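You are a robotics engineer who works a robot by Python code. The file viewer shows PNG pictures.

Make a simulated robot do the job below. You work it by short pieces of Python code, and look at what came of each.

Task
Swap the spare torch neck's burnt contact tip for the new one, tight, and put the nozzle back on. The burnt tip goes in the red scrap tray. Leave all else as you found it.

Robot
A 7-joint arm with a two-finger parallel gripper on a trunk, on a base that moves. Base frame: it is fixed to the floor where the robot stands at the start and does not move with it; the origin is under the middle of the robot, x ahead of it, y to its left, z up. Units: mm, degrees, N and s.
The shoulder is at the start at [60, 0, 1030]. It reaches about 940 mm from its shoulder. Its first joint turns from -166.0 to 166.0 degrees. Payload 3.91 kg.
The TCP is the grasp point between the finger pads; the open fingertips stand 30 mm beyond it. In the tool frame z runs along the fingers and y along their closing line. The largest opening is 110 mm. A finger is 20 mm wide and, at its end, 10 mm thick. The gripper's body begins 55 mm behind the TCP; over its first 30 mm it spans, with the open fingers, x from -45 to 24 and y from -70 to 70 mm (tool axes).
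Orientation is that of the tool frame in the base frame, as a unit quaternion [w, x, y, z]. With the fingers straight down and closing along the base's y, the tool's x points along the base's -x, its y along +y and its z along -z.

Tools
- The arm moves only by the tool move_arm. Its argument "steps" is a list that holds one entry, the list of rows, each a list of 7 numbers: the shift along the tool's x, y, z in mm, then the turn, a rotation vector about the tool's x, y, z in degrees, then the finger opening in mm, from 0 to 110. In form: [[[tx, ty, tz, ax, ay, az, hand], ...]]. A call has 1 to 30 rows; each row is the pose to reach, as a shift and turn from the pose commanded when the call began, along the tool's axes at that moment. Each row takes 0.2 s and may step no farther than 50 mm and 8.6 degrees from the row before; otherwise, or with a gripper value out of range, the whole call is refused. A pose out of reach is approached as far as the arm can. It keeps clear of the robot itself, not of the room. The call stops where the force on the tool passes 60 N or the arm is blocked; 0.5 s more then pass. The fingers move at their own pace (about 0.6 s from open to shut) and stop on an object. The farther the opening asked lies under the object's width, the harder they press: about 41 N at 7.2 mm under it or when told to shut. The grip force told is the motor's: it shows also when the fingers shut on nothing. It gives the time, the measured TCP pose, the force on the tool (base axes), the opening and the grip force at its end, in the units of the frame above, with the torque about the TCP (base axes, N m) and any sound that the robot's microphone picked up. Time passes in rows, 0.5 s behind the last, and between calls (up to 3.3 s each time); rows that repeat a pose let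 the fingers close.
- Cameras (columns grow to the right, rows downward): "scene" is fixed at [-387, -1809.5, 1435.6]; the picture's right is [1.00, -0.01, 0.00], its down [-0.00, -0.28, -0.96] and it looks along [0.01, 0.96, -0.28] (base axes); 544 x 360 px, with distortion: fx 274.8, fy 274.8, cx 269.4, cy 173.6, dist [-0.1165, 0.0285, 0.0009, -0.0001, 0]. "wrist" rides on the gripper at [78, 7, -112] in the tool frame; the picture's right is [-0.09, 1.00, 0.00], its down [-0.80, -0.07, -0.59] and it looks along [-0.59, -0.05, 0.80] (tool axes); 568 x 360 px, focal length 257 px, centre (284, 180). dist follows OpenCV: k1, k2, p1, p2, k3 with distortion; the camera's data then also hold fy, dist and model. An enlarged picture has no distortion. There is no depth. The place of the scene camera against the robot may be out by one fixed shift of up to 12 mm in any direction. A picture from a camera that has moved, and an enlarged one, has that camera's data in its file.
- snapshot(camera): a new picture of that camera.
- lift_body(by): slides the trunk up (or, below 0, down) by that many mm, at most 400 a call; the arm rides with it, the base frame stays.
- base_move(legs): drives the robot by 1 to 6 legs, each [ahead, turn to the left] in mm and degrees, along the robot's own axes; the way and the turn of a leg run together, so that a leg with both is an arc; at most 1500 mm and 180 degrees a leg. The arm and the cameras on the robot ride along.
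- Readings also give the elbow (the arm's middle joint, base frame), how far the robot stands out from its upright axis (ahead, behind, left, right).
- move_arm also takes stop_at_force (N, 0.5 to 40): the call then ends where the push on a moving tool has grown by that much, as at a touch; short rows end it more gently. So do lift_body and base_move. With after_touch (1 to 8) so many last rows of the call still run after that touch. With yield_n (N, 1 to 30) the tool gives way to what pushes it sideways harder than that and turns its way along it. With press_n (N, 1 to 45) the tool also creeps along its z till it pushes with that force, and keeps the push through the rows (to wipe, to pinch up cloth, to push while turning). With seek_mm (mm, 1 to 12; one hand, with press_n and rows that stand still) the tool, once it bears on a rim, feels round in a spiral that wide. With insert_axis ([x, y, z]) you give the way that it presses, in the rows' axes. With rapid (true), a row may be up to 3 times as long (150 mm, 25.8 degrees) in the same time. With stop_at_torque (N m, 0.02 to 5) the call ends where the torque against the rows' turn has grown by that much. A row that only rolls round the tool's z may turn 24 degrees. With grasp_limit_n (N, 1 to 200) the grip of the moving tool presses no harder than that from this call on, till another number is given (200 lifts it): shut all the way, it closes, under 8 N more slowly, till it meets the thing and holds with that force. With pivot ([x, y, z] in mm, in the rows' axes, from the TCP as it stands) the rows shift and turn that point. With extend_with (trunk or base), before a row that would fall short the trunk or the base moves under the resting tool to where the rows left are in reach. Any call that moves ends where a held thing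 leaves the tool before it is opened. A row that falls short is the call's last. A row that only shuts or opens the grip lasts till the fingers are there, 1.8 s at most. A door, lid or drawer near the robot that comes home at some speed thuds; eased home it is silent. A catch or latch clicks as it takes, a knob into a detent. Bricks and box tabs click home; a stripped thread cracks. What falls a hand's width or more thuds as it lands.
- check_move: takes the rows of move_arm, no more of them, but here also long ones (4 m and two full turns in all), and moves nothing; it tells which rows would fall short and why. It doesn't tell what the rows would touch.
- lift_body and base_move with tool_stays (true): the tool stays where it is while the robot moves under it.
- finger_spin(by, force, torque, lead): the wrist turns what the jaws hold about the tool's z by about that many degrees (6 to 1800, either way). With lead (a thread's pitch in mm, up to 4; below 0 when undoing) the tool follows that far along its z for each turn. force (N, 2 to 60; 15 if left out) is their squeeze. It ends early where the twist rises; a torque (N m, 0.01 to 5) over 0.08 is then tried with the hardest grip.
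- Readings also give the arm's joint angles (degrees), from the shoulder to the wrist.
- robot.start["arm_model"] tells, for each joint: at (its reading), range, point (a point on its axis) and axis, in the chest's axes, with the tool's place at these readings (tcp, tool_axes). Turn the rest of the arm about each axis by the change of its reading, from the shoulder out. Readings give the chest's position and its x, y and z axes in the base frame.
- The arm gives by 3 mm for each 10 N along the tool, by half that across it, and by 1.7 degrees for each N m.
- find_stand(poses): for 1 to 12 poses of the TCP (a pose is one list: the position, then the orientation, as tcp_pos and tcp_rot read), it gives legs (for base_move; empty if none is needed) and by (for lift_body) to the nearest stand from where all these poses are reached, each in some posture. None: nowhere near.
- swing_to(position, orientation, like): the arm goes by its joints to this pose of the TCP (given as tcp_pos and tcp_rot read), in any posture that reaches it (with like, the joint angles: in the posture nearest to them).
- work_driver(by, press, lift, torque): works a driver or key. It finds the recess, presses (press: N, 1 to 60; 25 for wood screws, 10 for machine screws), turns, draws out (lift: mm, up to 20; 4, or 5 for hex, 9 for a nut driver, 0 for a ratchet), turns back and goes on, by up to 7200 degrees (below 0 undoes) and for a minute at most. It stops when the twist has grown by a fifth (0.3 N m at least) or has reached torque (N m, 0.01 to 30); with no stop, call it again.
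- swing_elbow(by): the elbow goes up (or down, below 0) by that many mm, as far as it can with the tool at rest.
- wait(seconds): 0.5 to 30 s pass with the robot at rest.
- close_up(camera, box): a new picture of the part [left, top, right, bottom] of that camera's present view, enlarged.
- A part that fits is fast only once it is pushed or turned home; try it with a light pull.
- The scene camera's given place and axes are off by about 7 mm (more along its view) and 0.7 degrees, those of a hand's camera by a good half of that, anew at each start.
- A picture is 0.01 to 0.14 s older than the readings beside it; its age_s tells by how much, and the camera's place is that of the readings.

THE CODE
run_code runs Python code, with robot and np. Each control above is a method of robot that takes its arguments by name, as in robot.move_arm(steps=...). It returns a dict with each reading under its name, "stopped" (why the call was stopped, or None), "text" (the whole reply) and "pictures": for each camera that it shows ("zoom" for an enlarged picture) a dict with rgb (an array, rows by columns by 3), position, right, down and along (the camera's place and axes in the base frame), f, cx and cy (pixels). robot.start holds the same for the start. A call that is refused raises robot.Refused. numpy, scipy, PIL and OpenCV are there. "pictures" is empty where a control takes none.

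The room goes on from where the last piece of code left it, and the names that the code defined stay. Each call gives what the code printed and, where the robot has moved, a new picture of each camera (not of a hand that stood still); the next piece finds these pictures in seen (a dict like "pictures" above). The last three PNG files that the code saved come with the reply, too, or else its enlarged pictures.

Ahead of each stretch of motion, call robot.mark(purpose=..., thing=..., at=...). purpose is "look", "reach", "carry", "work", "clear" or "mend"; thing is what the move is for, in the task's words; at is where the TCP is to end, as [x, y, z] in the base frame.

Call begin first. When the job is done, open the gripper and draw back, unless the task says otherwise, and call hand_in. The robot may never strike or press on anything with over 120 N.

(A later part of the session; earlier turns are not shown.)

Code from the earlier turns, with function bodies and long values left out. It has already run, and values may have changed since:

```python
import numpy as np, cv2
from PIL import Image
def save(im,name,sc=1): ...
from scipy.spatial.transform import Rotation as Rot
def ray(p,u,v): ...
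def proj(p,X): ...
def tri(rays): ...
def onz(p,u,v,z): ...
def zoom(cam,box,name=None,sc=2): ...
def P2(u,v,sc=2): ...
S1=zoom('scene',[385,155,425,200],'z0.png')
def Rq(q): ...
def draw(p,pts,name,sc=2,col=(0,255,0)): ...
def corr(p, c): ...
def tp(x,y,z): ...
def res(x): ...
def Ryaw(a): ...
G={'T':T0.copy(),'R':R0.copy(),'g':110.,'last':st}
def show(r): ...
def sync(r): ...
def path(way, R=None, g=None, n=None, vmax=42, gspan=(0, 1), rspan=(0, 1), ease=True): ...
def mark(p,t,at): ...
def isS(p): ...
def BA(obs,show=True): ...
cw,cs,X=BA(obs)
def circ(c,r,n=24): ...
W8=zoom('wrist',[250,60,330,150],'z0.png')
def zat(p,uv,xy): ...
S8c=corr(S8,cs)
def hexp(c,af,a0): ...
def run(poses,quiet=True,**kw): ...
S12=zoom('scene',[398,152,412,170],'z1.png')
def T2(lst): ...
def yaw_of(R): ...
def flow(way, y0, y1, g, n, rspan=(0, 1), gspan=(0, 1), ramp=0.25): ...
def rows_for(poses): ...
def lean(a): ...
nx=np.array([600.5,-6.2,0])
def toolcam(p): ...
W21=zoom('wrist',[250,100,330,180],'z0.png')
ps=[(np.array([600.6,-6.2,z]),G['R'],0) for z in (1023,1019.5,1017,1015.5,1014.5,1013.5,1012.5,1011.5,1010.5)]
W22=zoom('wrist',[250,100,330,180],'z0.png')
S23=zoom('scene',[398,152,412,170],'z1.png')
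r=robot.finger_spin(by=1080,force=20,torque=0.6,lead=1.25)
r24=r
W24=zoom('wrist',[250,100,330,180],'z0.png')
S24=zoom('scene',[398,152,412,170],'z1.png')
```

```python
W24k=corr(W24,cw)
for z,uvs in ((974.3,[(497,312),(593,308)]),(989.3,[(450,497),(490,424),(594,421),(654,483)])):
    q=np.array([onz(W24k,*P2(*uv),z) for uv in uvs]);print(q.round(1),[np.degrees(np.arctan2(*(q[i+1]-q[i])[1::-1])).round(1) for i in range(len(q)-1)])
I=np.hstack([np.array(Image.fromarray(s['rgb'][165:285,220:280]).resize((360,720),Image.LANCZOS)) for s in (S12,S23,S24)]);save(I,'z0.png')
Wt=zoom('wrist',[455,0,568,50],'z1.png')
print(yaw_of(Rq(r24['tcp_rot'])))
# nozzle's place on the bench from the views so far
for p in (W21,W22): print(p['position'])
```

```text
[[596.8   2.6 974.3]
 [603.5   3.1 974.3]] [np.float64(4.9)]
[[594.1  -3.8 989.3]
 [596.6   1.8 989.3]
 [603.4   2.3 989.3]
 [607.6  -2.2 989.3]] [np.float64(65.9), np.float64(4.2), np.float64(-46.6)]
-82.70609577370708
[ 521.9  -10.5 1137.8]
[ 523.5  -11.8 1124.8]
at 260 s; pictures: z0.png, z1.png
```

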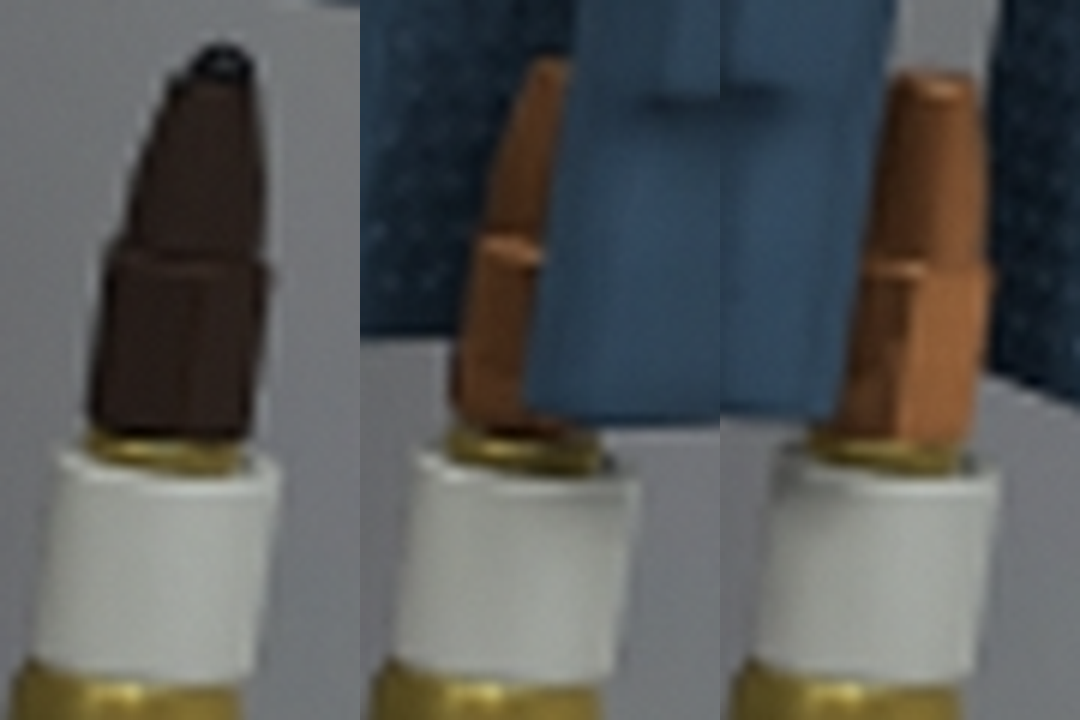

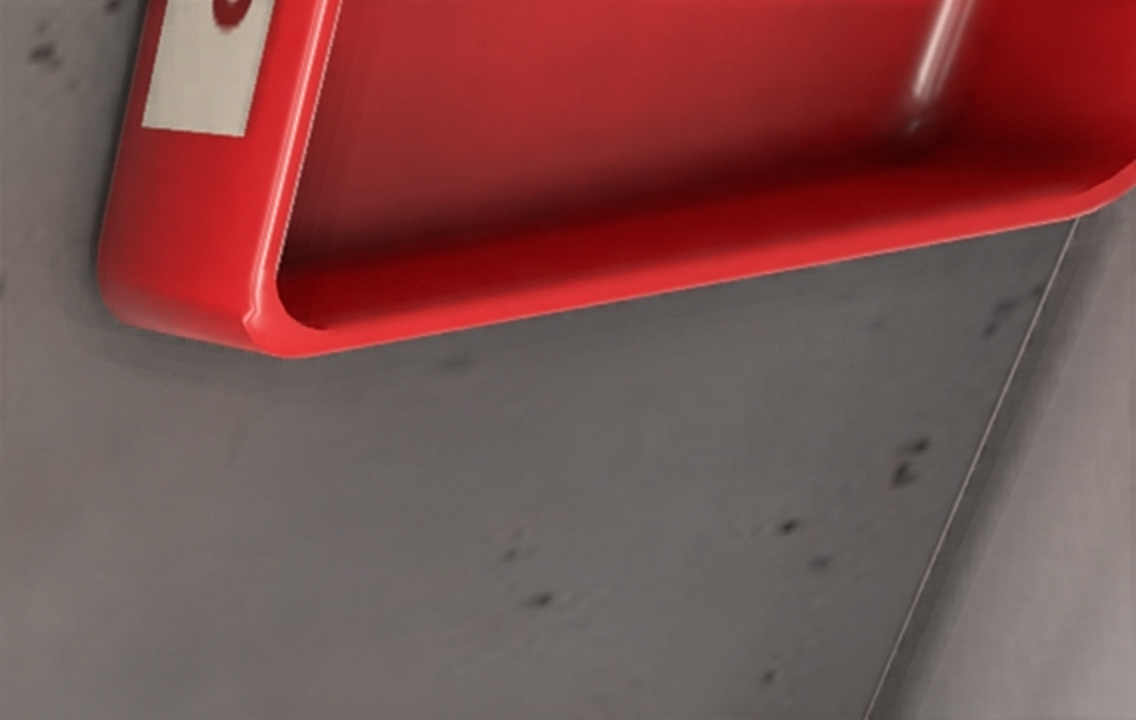

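```python
OFF=np.zeros(3)
G['T']=np.array([600.6,-4.5,1008.4]);G['R']=Rq(r24['tcp_rot']);G['g']=21.6
y0=yaw_of(G['R'])
hov=[536.4,115.2,912]
ps=flow([[600.6,-4.5,1075],[545,100,1085],[536.4,115.2,990],hov],y0,0,38,15,rspan=(0.12,0.95),gspan=(0.0,0.6))
print([(q[0].round(0).tolist(),round(yaw_of(q[1]))) for q in ps])
print(max(np.degrees(Rot.from_matrix(a[1].T@b[1]).magnitude()) for a,b in zip(ps,ps[1:])))
print(robot.check_move(steps=[rows_for(ps)])['text'])
mark('reach','nozzle',hov)
r=run(ps,quiet=False);r25=r
W25=zoom('wrist',[215,65,360,155],'z0.png')
S25=zoom('scene',[384,163,404,190],'z1.png')
```

```text
[([601.0, -4.0, 1012.0], -83), ([600.0, -4.0, 1024.0], -83), ([598.0, -0.0, 1042.0], -79), ([592.0, 12.0, 1064.0], -72), ([580.0, 34.0, 1077.0], -64), ([567.0, 59.0, 1080.0], -57), ([554.0, 84.0, 1075.0], -49), ([544.0, 102.0, 1056.0], -42), ([540.0, 109.0, 1029.0], -34), ([538.0, 112.0, 1001.0], -26), ([537.0, 114.0, 972.0], -19), ([537.0, 115.0, 946.0], -11), ([536.0, 115.0, 927.0], -4), ([536.0, 115.0, 916.0], 0), ([536.0, 115.0, 912.0], 0)]
7.548931706252955
every row is in reach
clock: 263.3
tcp_pos: [536.5, 114.1, 914.4]
tcp_rot: [0.001, 0.0, 1.0, 0.0]
wrist_force: [-0.1, -0.3, 0.6]
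ft_torque: [-0.01, 0.0, 0.04]
grip_width: 37.7
grasp_force: 0.0
joint angles: [-14.1, 29.4, -0.6, 106.6, 0.4, 43.9, 13.2]
elbow: [270.4, 51.3, 1344.4]
joints allow a turn about the tool's z of: [210.0, -240.0]
trunk travel left (down, up): [-477.0, 133.0]
robot x, y, heading: [-0.2, 1.0, -0.0]
stands out: [590.0, 250.0, 258.0, 258.0]
chest position: [0.4, 0.6, 1031.5]
chest axes: [[1.0, 0.0, -0.0002], [0.0, 1.0, -0.0001], [0.0002, 0.0001, 1.0]]
cmd [536.4 115.2 912. ]
at 263 s; pictures: scene, wrist, z0.png, z1.png
```

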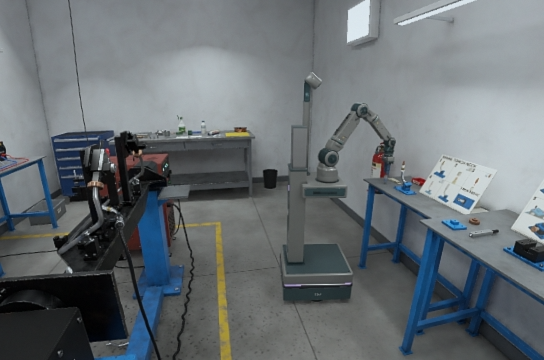

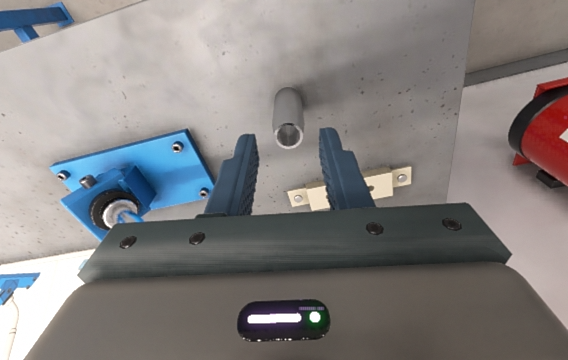

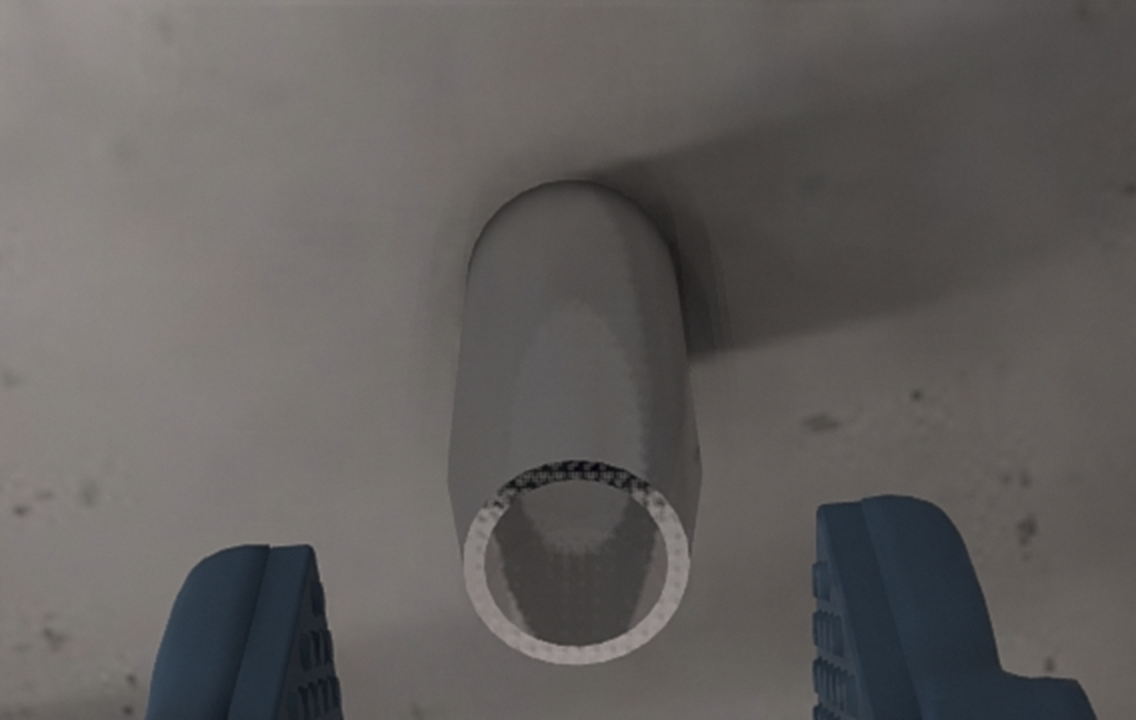

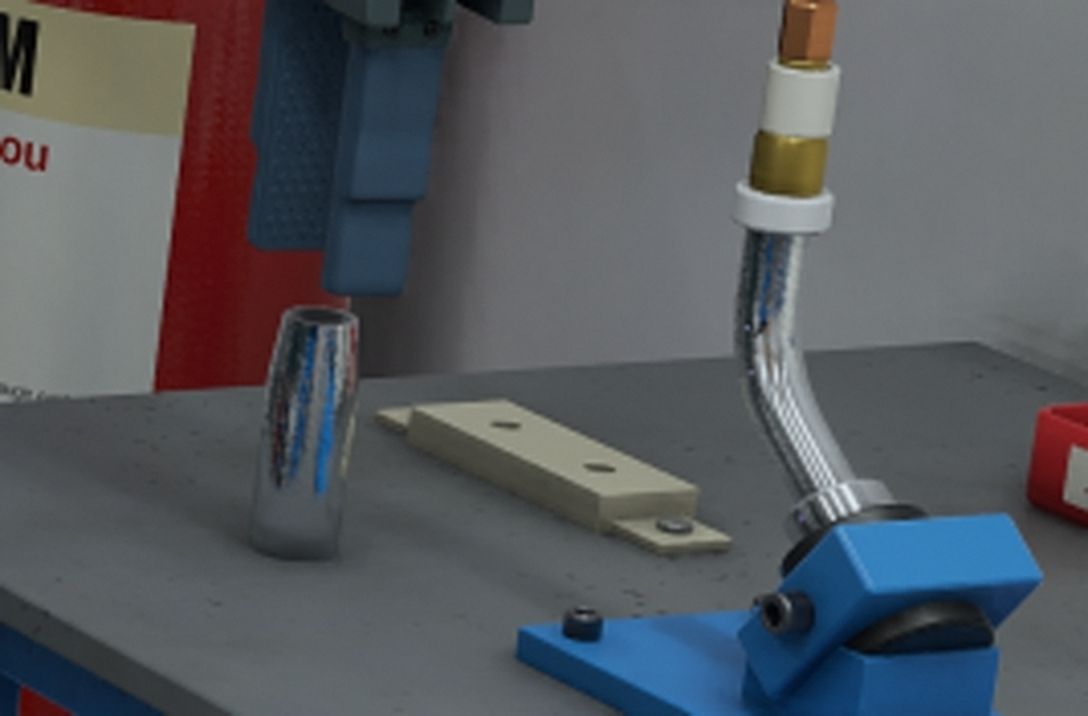

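```python
S25c=corr(S25,cs);pk=np.array([536.4,115.2,0])
ff=zat(S25c,(295,250),(pk+[0,19,0])[:2]);nf=zat(S25c,(368,296),(pk-[0,29,0])[:2]);top=zat(S25c,(320,315),pk[:2]);print(ff,nf,top)
zf=(ff[2]+nf[2])/2
off=onz(toolcam(W25),*P2(576,562),30+zf-top[2]);print('nozzle top in tool',off.round(2))
d=G['R']@np.array([off[0]-0.2,off[1]+0.6,0]);print(d)
tgt=G['T']+d;tgt[2]=G['T'][2]-(zf-top[2])-58.5
print(tgt)
mark('reach','nozzle',tgt)
r=run(path([[tgt[0],tgt[1],885],tgt],g=32,n=5))
W26=zoom('wrist',[225,100,345,200],'z0.png')
r=run([(G['T'],G['R'],0)]);r27=r
W27=zoom('wrist',[225,100,345,200],'z1.png')
S27=zoom('scene',[384,163,404,190],'z2.png')
```

```text
[537.7 133.6 881.9] [537.3  85.7 881.8] [538.1 114.4 867.9]
nozzle top in tool [ 2.000e-02 -3.600e-01  4.395e+01]
[0.17736834 0.24166344 0.        ]
[536.57736834 115.44166344 839.55      ]
{'stopped': None, 'clock': 265.0, 'tcp_pos': [535.4, 115.5, 841.6], 'tcp_rot': [0.0, 0.0, 1.0, -0.001], 'wrist_force': [-0.4, -0.1, 0.0], 'ft_torque': [0.03, 0.01, -0.03], 'grip_width': 31.4, 'grasp_force': 0.0, 'joint angles': [-14.1, 37.1, -0.5, 108.3, 0.5, 34.6, 13.3]}
cmd [536.6 115.4 839.6]
{'stopped': None, 'clock': 265.6, 'tcp_pos': [535.3, 115.5, 841.6], 'tcp_rot': [0.0, 0.0, 1.0, -0.001], 'wrist_force': [-0.6, -0.5, -0.6], 'ft_torque': [0.02, 0.04, 0.01], 'grip_width': 23.0, 'grasp_force': 40.7, 'joint angles': [-14.2, 37.1, -0.6, 108.3, 0.5, 34.6, 13.3]}
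cmd [536.6 115.4 839.6]
at 266 s; pictures: scene, wrist, z0.png, z1.png, z2.png
```

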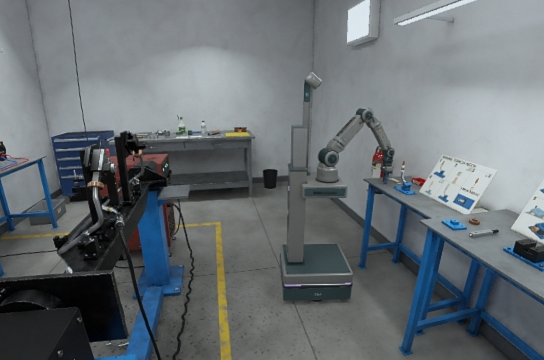

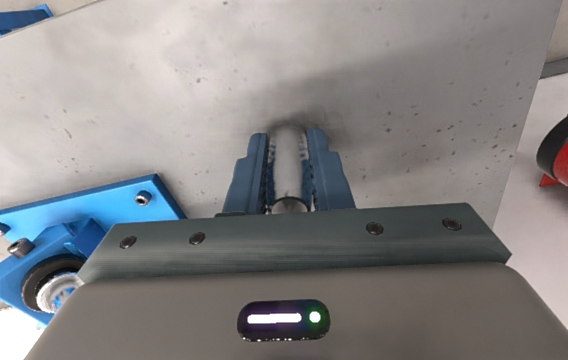

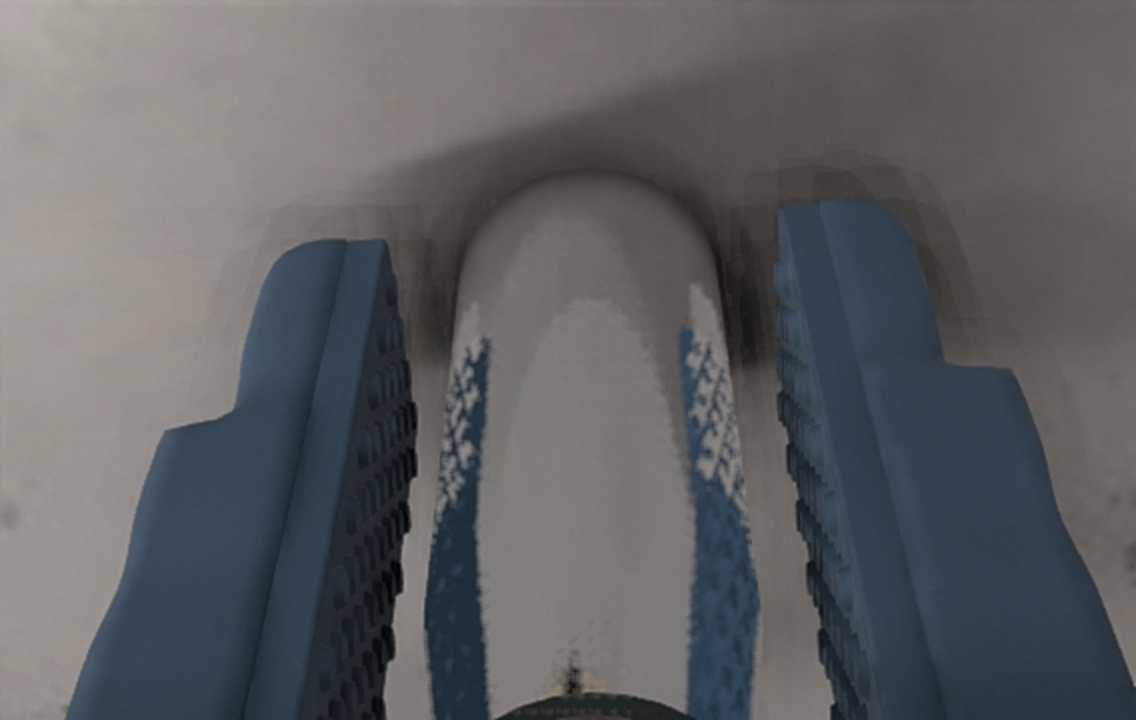

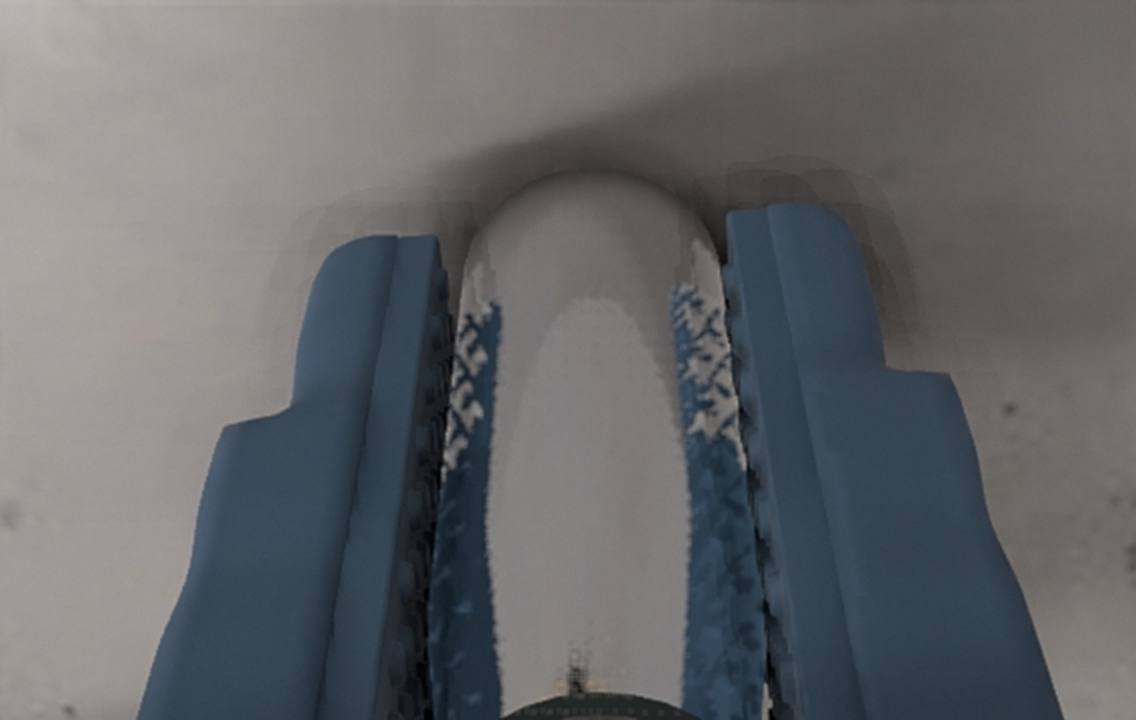

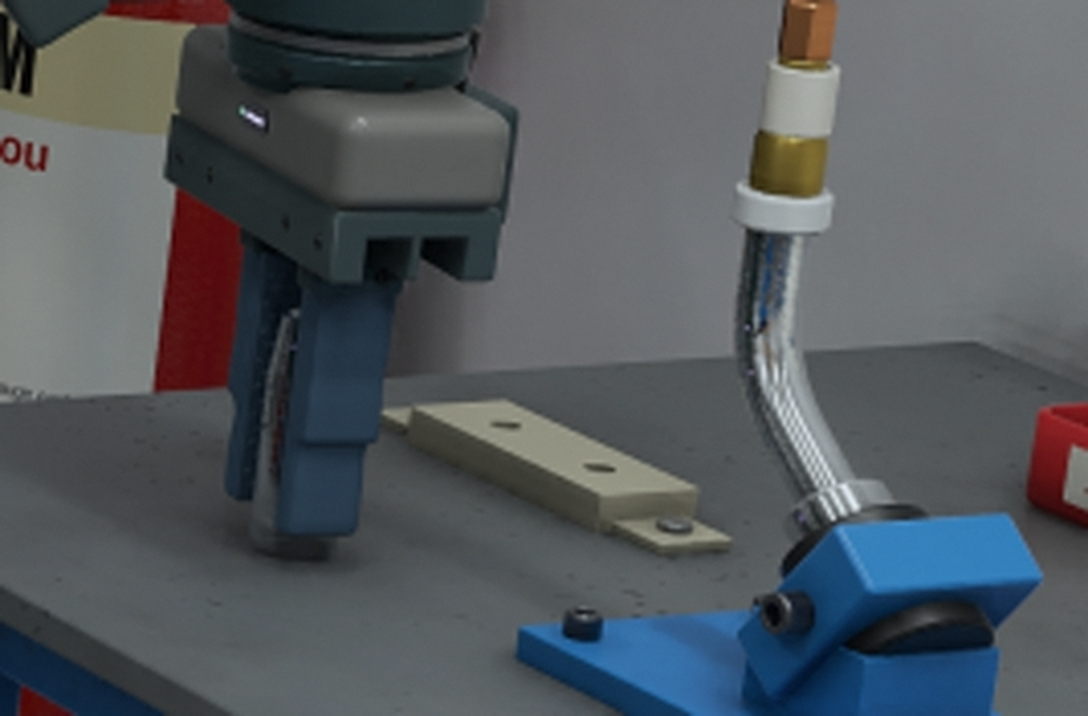

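```python
hov=[599.8,-5.2,1058]
ps=path([[536.6,115.4,1085],[595,3,1090],hov],n=14)
print([q[0].round(0).tolist() for q in ps])
mark('carry','nozzle',hov)
r=run(ps,quiet=False);r28=r
W28=zoom('wrist',[250,60,330,150],'z0.png')
S28=zoom('scene',[398,152,412,170],'z1.png')
```

```text
[[537.0, 115.0, 845.0], [537.0, 115.0, 859.0], [537.0, 115.0, 881.0], [537.0, 114.0, 910.0], [538.0, 112.0, 943.0], [540.0, 109.0, 979.0], [543.0, 103.0, 1016.0], [548.0, 93.0, 1052.0], [558.0, 75.0, 1081.0], [572.0, 47.0, 1088.0], [585.0, 22.0, 1084.0], [595.0, 4.0, 1074.0], [599.0, -4.0, 1063.0], [600.0, -5.0, 1058.0]]
clock: 268.8
tcp_pos: [600.6, -5.4, 1060.6]
tcp_rot: [0.0, 0.0, 1.0, -0.001]
wrist_force: [0.6, -0.8, -1.2]
ft_torque: [-0.02, 0.0, -0.01]
grip_width: 23.0
grasp_force: 40.7
joint angles: [-2.0, 26.0, -3.7, 85.3, 1.7, 68.7, -2.0]
elbow: [258.8, 5.6, 1357.5]
joints allow a turn about the tool's z of: [220.0, -210.0]
trunk travel left (down, up): [-477.0, 133.0]
robot x, y, heading: [-0.2, 1.0, -0.0]
stands out: [645.0, 250.0, 258.0, 258.0]
chest position: [0.4, 0.6, 1031.5]
chest axes: [[1.0, 0.0, -0.0002], [0.0, 1.0, -0.0001], [0.0002, 0.0001, 1.0]]
cmd [ 599.8   -5.2 1058. ]
at 269 s; pictures: scene, wrist, z0.png, z1.png
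```

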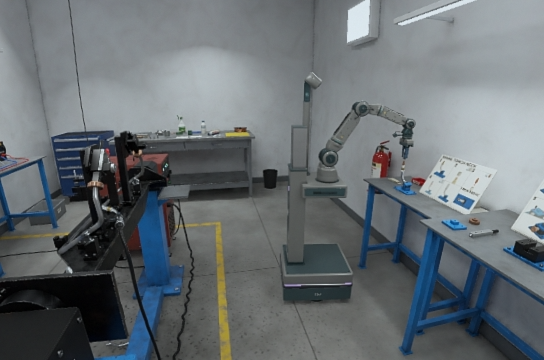

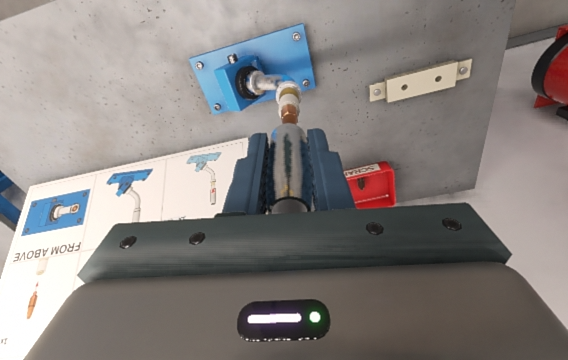

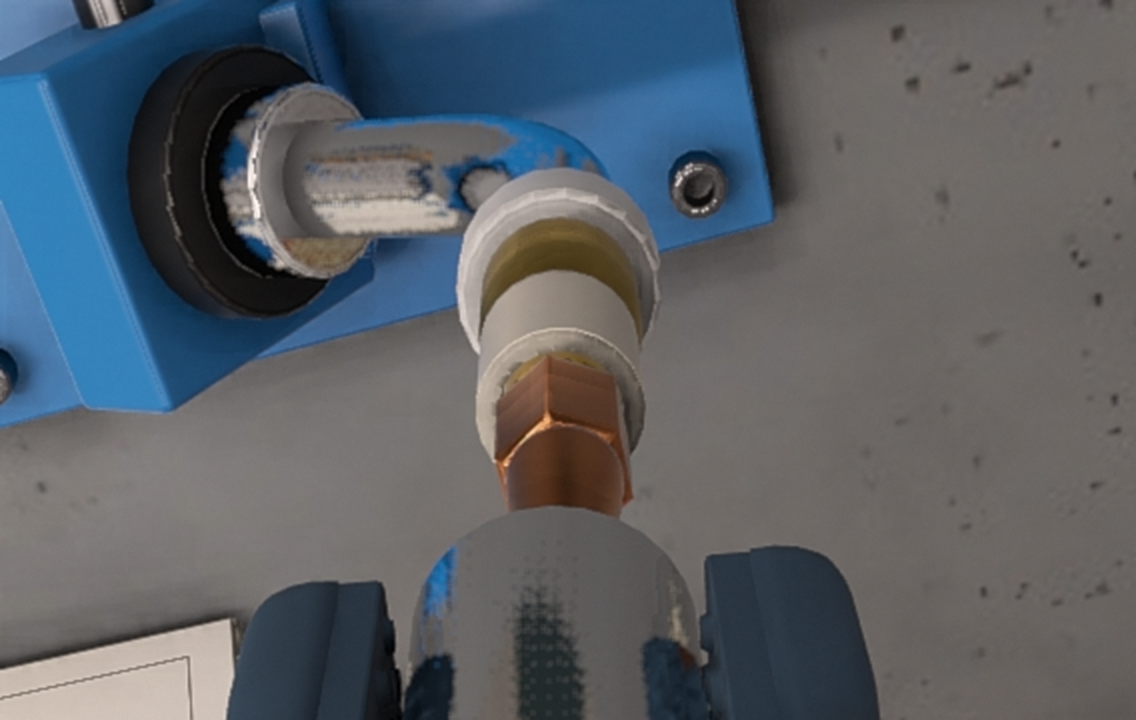

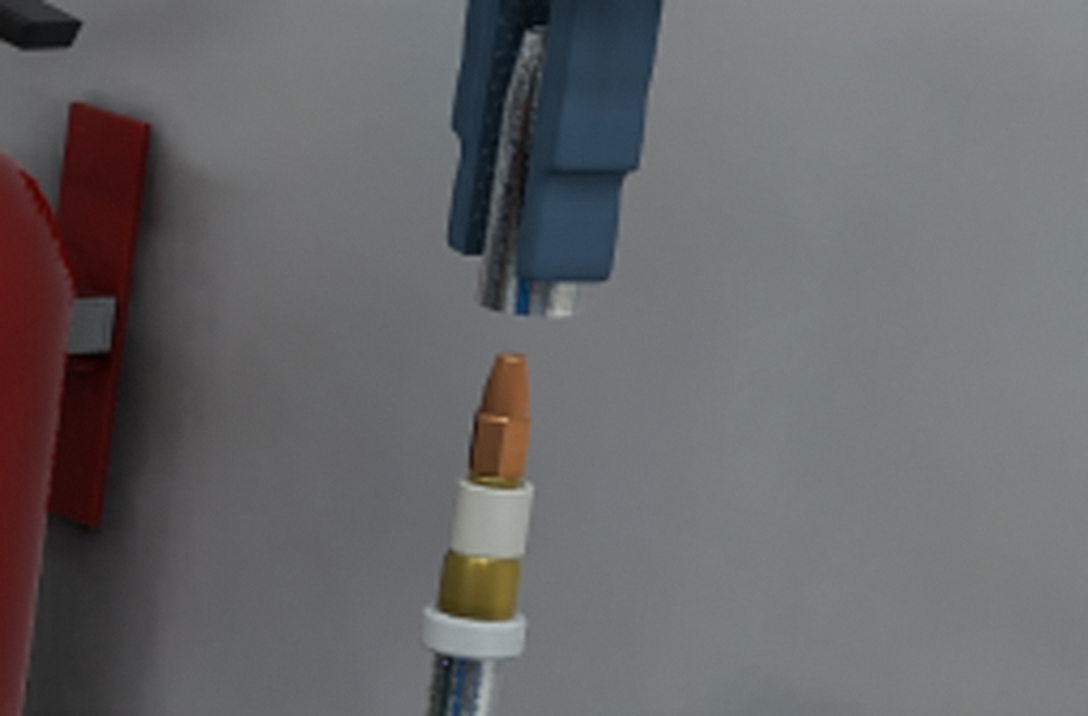

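```python
S28c=corr(S28,cs)
ff=zat(S28c,(480,254),(nx+[0,11.5,0])[:2]);nf=zat(S28c,(570,282),(nx-[0,21.5,0])[:2]);zf=(ff[2]+nf[2])/2;print(ff,nf)
nb=zat(S28c,(526.5,305),nx[:2]);print('nozzle bottom',nb,'tip',zat(S28c,(511,356),nx[:2]),'sleeve',zat(S28c,(495,485),nx[:2]),'collar',zat(S28c,(475,615),nx[:2]))
tc=toolcam(W28)
print('sleeve near edge',onz(tc,*P2(558,327),30+zf-971.8).round(2),'L',onz(tc,*P2(476,410),30+zf-971.8).round(2),'R',onz(tc,*P2(645,408),30+zf-971.8).round(2))
print('nozzle near edge',onz(tc,*P2(556,506),30+zf-nb[2]).round(2))
tc8=toolcam(W8);S8z=zat(S8c,(510,136),(nx+[0,11.5,0])[:2])[2]/2+zat(S8c,(592,160),(nx-[0,21.5,0])[:2])[2]/2
print('then',S8z,onz(tc8,*P2(560,290),30+S8z-971.8).round(2),onz(tc8,*P2(481,370),30+S8z-971.8).round(2),onz(tc8,*P2(642,368),30+S8z-971.8).round(2),onz(tc8,*P2(556,487),30+S8z-1027.6).round(2))
Wt=zoom('wrist',[335,150,405,212],'z0.png')
```

```text
[ 597.     7.2 1028.6] [ 601.6  -28.3 1029.3]
nozzle bottom [ 602.8   -7.5 1018.7] tip [ 601.2   -6.6 1005.3] sleeve [601.8  -6.9 971.6] collar [601.5  -6.8 937.3]
sleeve near edge [ 8.51  0.71 87.15] L [ 0.75 -8.22 87.15] R [-0.51  8.8  87.15]
nozzle near edge [10.68  0.46 40.25]
then 1040.2 [ 8.37  0.97 98.4 ] [ 0.66 -8.   98.4 ] [-0.59  8.93 98.4 ] [11.26  0.52 42.6 ]
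at 269 s; pictures: z0.png
```

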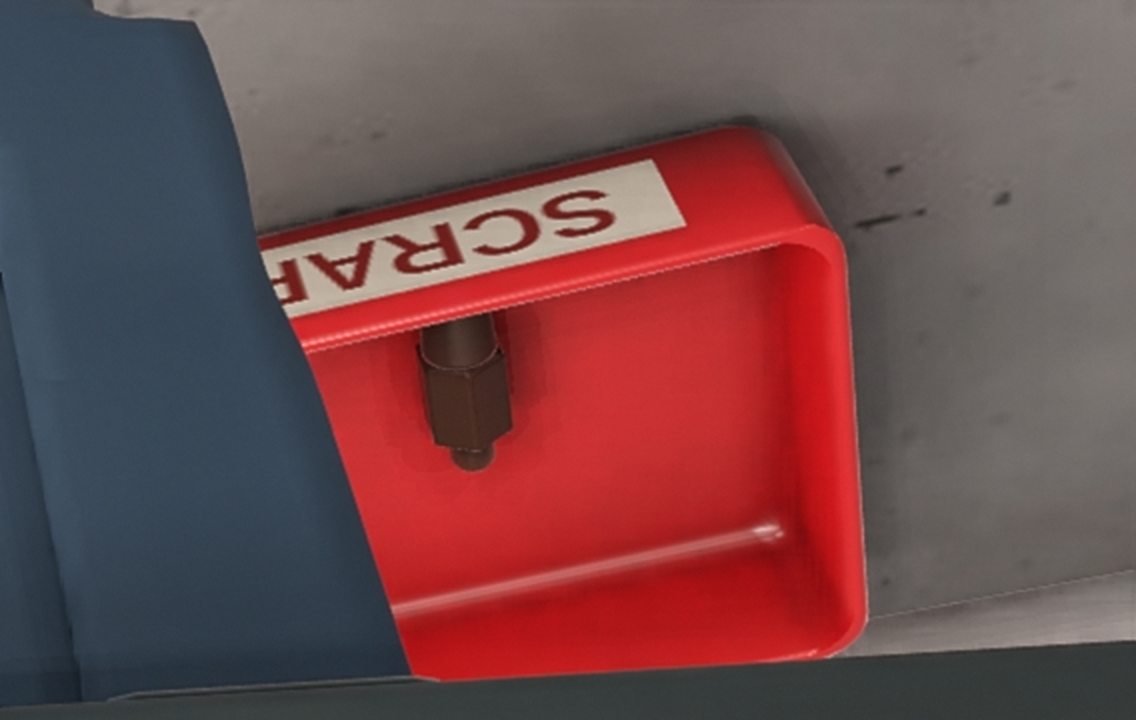

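```python
mark('carry','nozzle',[598.6,-4.5,977])
zs=[1053,1048,1043,1038,1033,1028,1023,1018,1013,1009,1005,1001,997,994,991,988,985,982,979,977]
ps=[(np.array([598.6,-4.5,z]),G['R'],0) for z in zs]
r=run(ps,quiet=False,stop_at_force=6);r29=r
W29=zoom('wrist',[225,100,345,200],'z0.png')
S29=zoom('scene',[398,152,412,170],'z1.png')
```

```text
clock: 273.1
tcp_pos: [597.6, -5.5, 986.8]
tcp_rot: [-0.001, -0.001, 1.0, -0.001]
wrist_force: [-1.3, 0.2, -5.3]
ft_torque: [0.0, 0.07, -0.01]
grip_width: 23.0
grasp_force: 40.8
joint angles: [-2.0, 29.6, -3.4, 92.0, 1.9, 58.5, -2.0]
elbow: [277.4, 3.9, 1343.1]
joints allow a turn about the tool's z of: [220.0, -220.0]
trunk travel left (down, up): [-477.0, 133.0]
robot x, y, heading: [-0.2, 1.0, -0.0]
stands out: [644.0, 250.0, 258.0, 258.0]
chest position: [0.5, 0.6, 1031.4]
chest axes: [[1.0, -0.0001, -0.0003], [0.0001, 1.0, -0.0001], [0.0003, 0.0001, 1.0]]
stopped in row 19: the force on the tool changed by as much as was asked; the commanded pose now lies on the row's line, as far along as the tool got
cmd [598.7  -4.6 986.8]
at 273 s; pictures: scene, wrist, z0.png, z1.png
```

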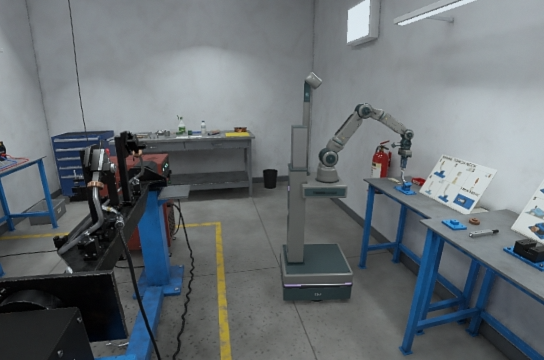

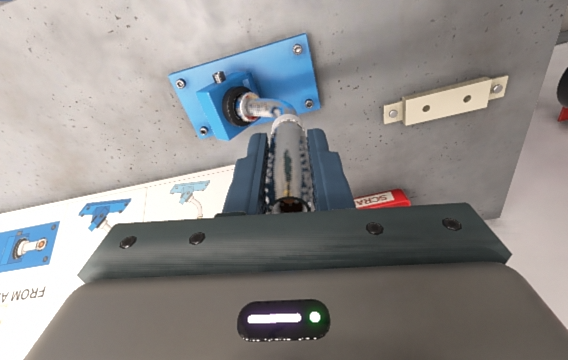

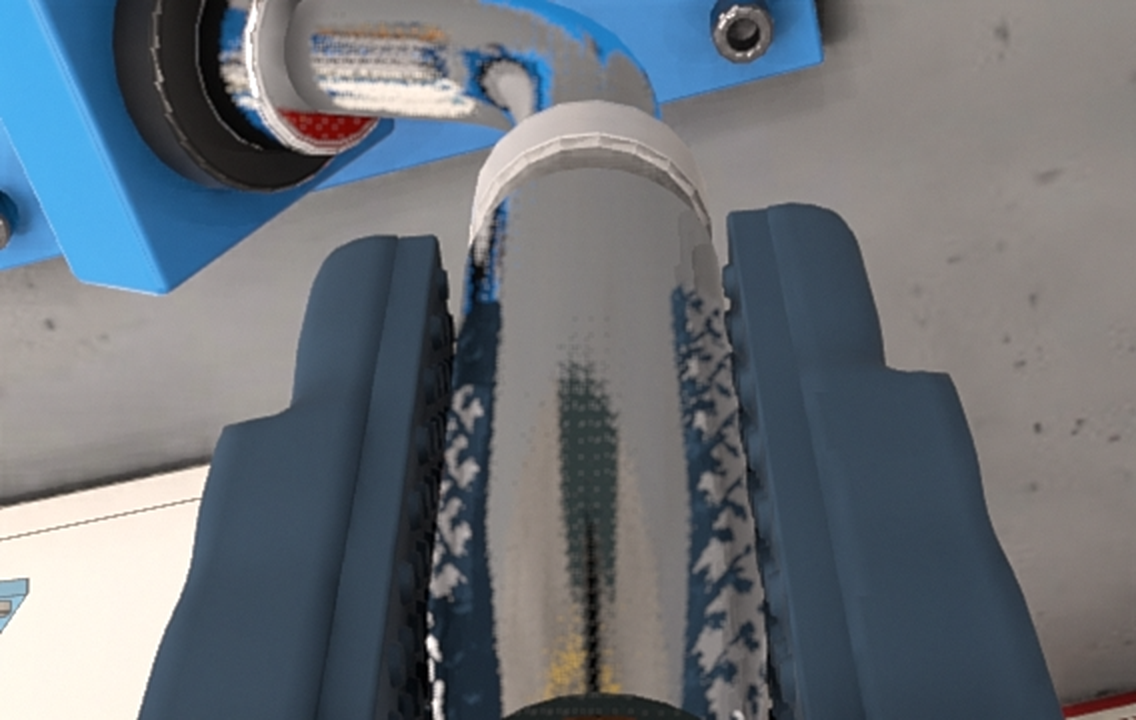

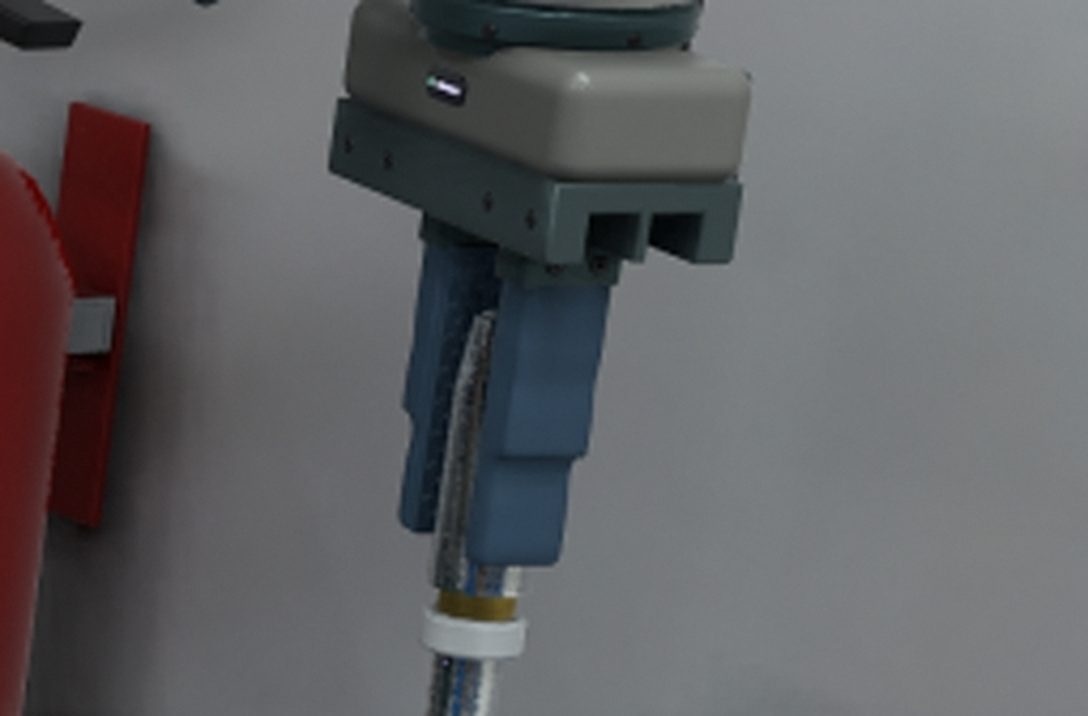

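```python
mark('work','nozzle',[598.6,-4.5,979])
p0=G['T'].copy()
ps=[(p0+[0,0,-d],G['R'],0) for d in np.arange(2,20.1,2)]
r=run(ps,quiet=False,stop_at_force=36);r30=r
W30=zoom('wrist',[225,100,345,200],'z0.png')
S30=zoom('scene',[398,152,412,170],'z1.png')
```

```text
clock: 275.3
tcp_pos: [597.7, -4.4, 979.7]
tcp_rot: [0.003, 0.0, 1.0, -0.001]
wrist_force: [-3.2, 2.1, 22.3]
ft_torque: [0.0, 0.19, -0.04]
grip_width: 23.0
grasp_force: 41.0
joint angles: [-1.9, 30.3, -3.4, 92.4, 2.0, 57.2, -2.1]
elbow: [285.1, 6.3, 1337.8]
joints allow a turn about the tool's z of: [220.0, -220.0]
trunk travel left (down, up): [-477.0, 133.0]
robot x, y, heading: [-0.2, 1.0, -0.0]
stands out: [643.0, 250.0, 258.0, 258.0]
chest position: [-1.1, 0.2, 1032.1]
chest axes: [[1.0, 0.0001, 0.0016], [-0.0001, 1.0, -0.0002], [-0.0016, 0.0002, 1.0]]
heard: snap
cmd [598.7  -4.6 966.8]
at 275 s; pictures: scene, wrist, z0.png, z1.png
```

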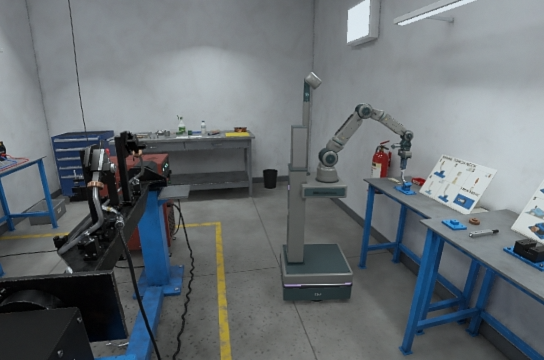

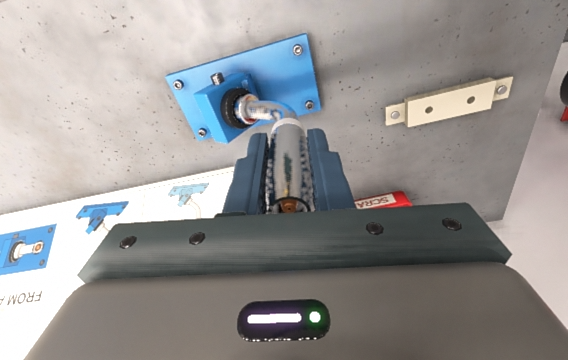

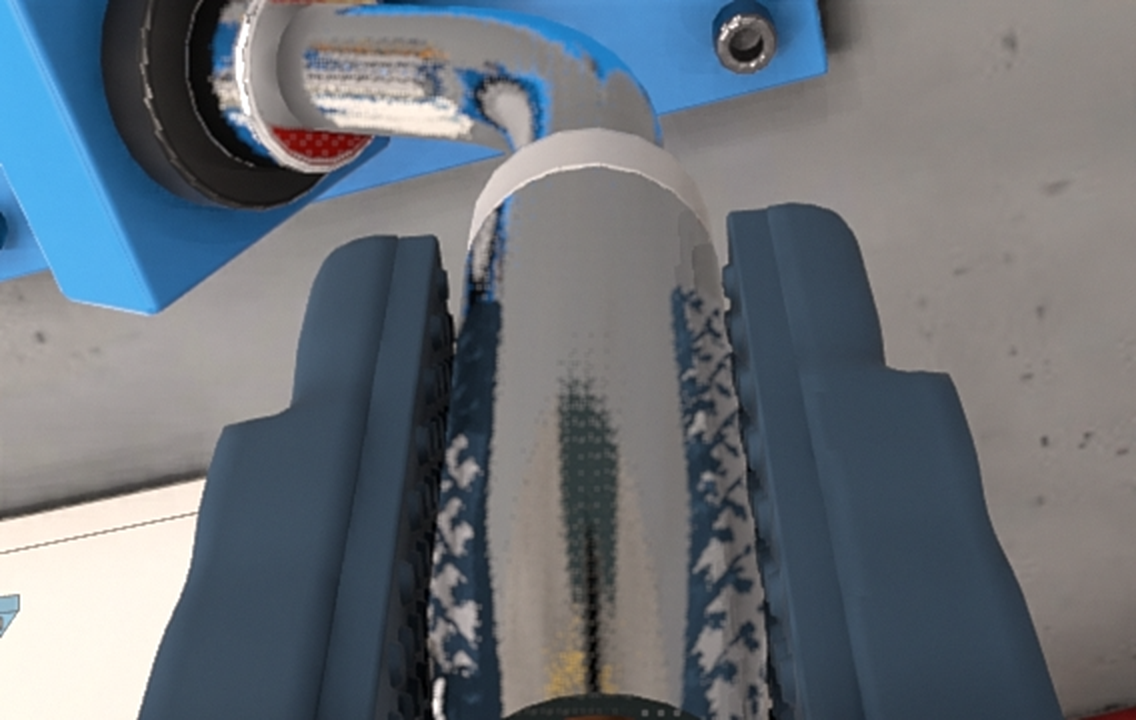

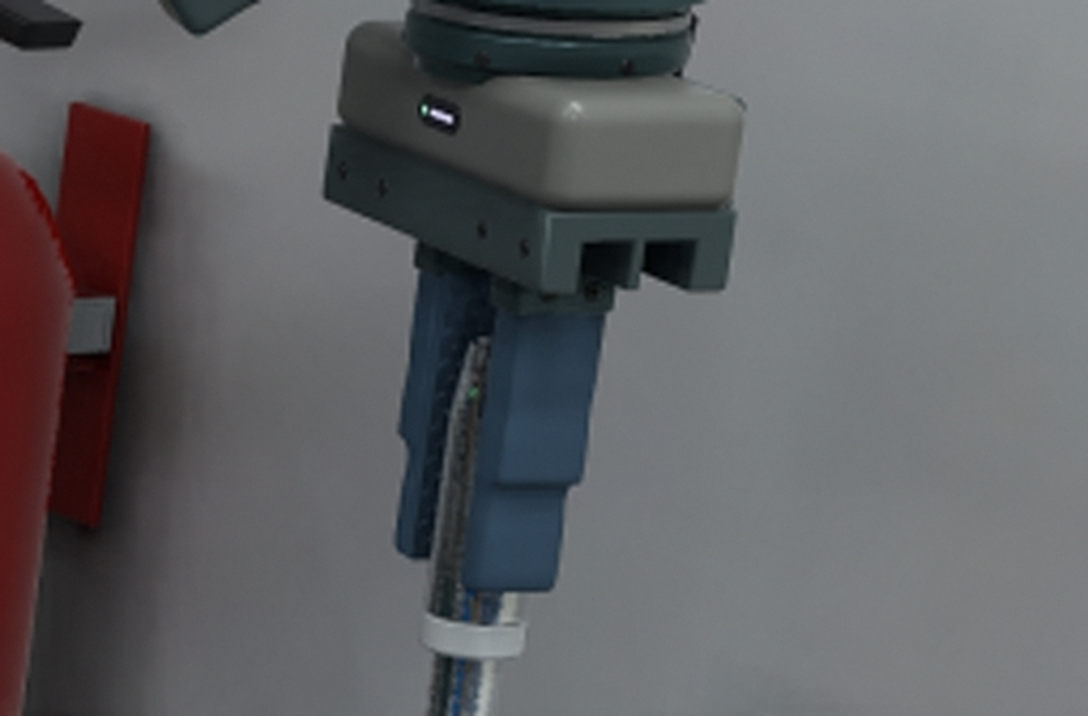

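```python
mark('work','nozzle',[598.6,-4.5,981])
p0=G['T'].copy()
ps=[(np.array([p0[0],p0[1],z]),G['R'],0) for z in (971,975.5,978.5,980,981,981)]
r=run(ps,quiet=False);r31=r
W31=zoom('wrist',[225,100,345,200],'z0.png')
S31=zoom('scene',[398,152,412,170],'z1.png')
```

```text
clock: 276.6
tcp_pos: [597.9, -4.5, 979.7]
tcp_rot: [-0.001, 0.0, 1.0, 0.0]
wrist_force: [-0.5, 0.8, -5.7]
ft_torque: [0.0, -0.02, 0.02]
grip_width: 23.0
grasp_force: 40.9
joint angles: [-1.9, 30.0, -3.3, 92.5, 2.0, 57.5, -2.1]
elbow: [281.8, 6.0, 1341.0]
joints allow a turn about the tool's z of: [220.0, -220.0]
trunk travel left (down, up): [-477.0, 133.0]
robot x, y, heading: [-0.2, 1.0, -0.0]
stands out: [644.0, 250.0, 258.0, 258.0]
chest position: [-0.6, 0.1, 1032.5]
chest axes: [[1.0, 0.0001, -0.0004], [-0.0001, 1.0, -0.0003], [0.0004, 0.0003, 1.0]]
cmd [598.7  -4.6 981. ]
at 277 s; pictures: scene, wrist, z0.png, z1.png
```

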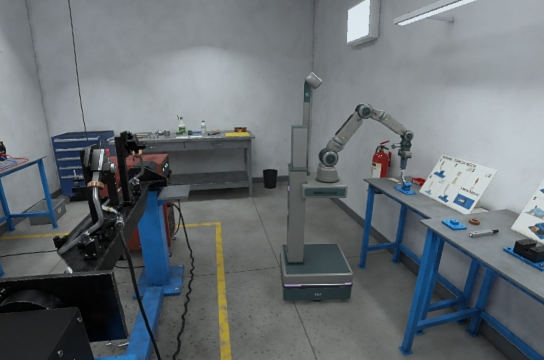

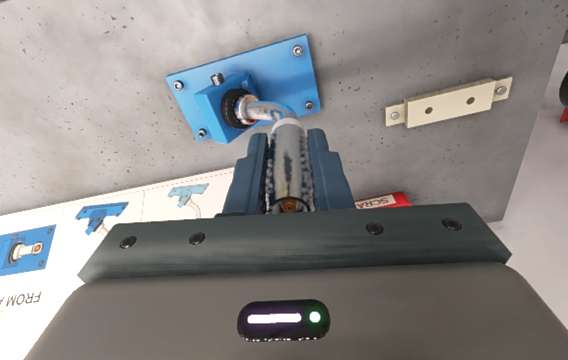

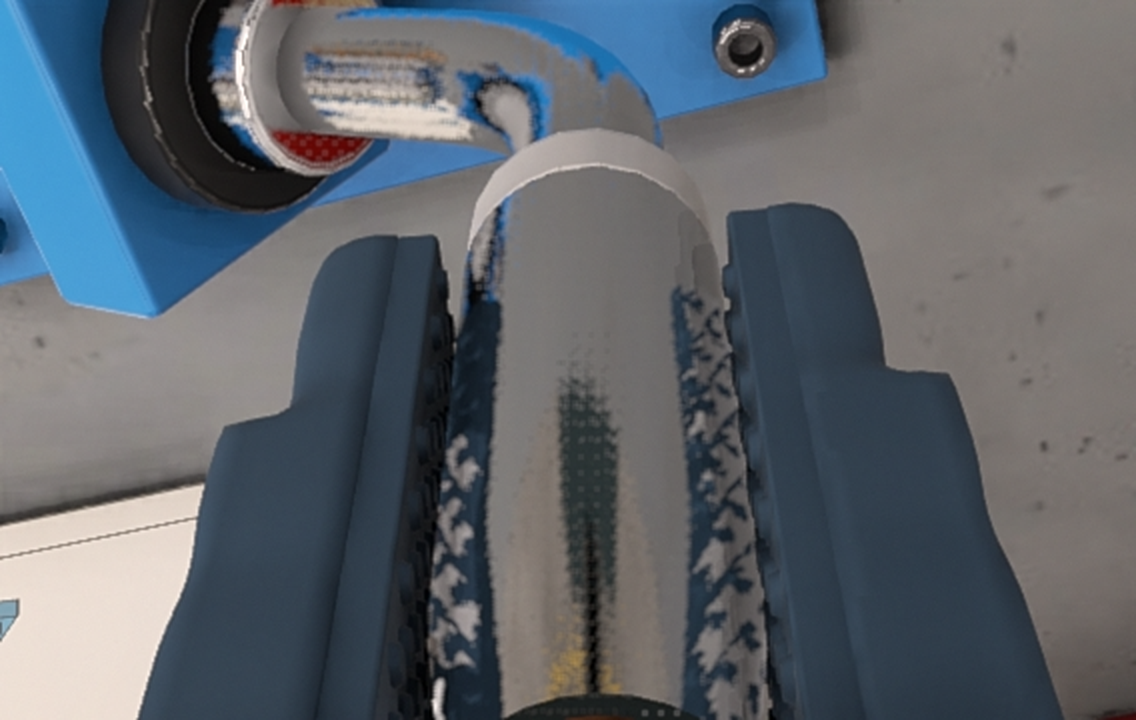

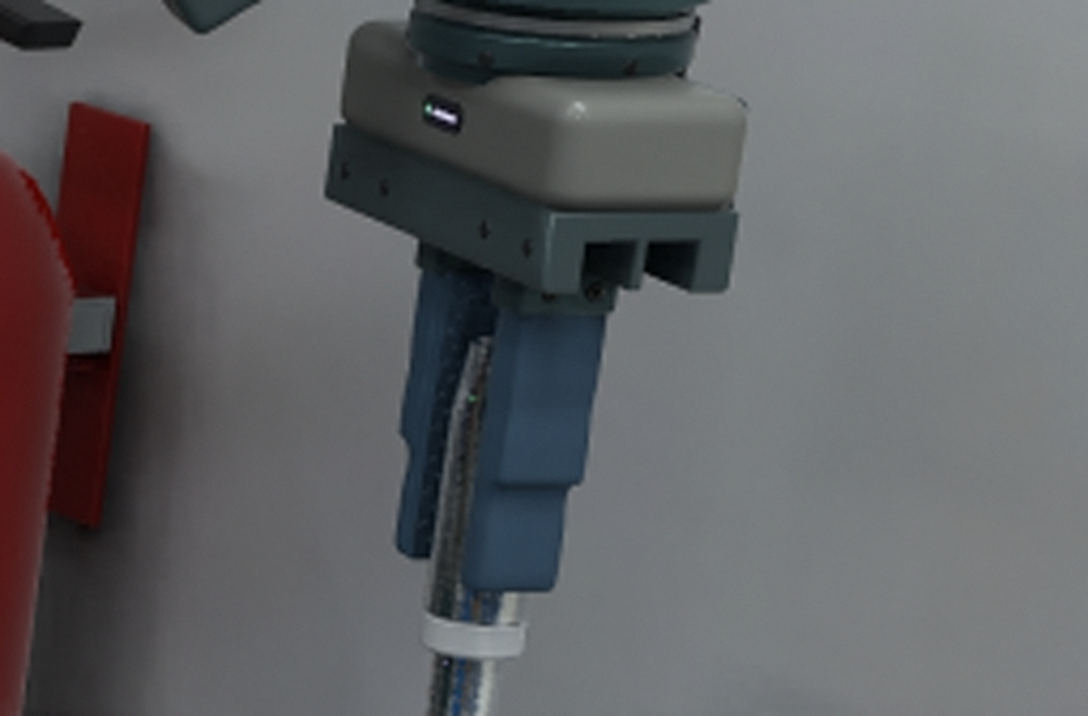

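```python
end=[530,10,1140]
mark('clear','nozzle',end)
r=run([(G['T'],G['R'],55)])
r=run(path([[598.7,-4.6,1100],end],g=100,n=7),quiet=False)
S32=zoom('scene',[385,155,425,200],'z0.png')
W32=zoom('wrist',[225,50,420,215],'z1.png')
a=np.abs(S32['rgb'].astype(float)-S1['rgb'].astype(float))
I=np.hstack([np.array(Image.fromarray(s['rgb'][30:300,110:450]).resize((680,540),Image.LANCZOS)) for s in (S1,S32)]);save(I,'z2.png')
```

```text
{'stopped': None, 'clock': 278.1, 'tcp_pos': [598.2, -4.5, 979.9], 'tcp_rot': [-0.001, 0.0, 1.0, 0.0], 'wrist_force': [-0.9, 1.0, -0.2], 'ft_torque': [0.0, 0.01, -0.03], 'grip_width': 55.1, 'grasp_force': 0.1, 'joint angles': [-1.9, 30.1, -3.3, 92.4, 2.0, 57.5, -2.1]}
cmd [598.7  -4.6 981. ]
clock: 279.9
tcp_pos: [530.9, 9.6, 1141.7]
tcp_rot: [-0.002, 0.0, 1.0, 0.0]
wrist_force: [0.0, -0.5, 0.6]
ft_torque: [0.0, 0.02, -0.01]
grip_width: 99.8
grasp_force: 0.1
joint angles: [-3.7, 12.9, -3.1, 90.9, 0.7, 76.4, 0.5]
elbow: [181.6, 4.5, 1393.3]
joints allow a turn about the tool's z of: [180.0, -180.0]
trunk travel left (down, up): [-477.0, 133.0]
robot x, y, heading: [-0.2, 1.0, -0.0]
stands out: [576.0, 250.0, 258.0, 258.0]
chest position: [-0.8, -0.1, 1032.6]
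chest axes: [[1.0, 0.0, -0.0002], [0.0, 1.0, -0.0001], [0.0002, 0.0001, 1.0]]
cmd [ 530.   10. 1140.]
at 280 s; pictures: scene, wrist, z0.png, z1.png, z2.png
```

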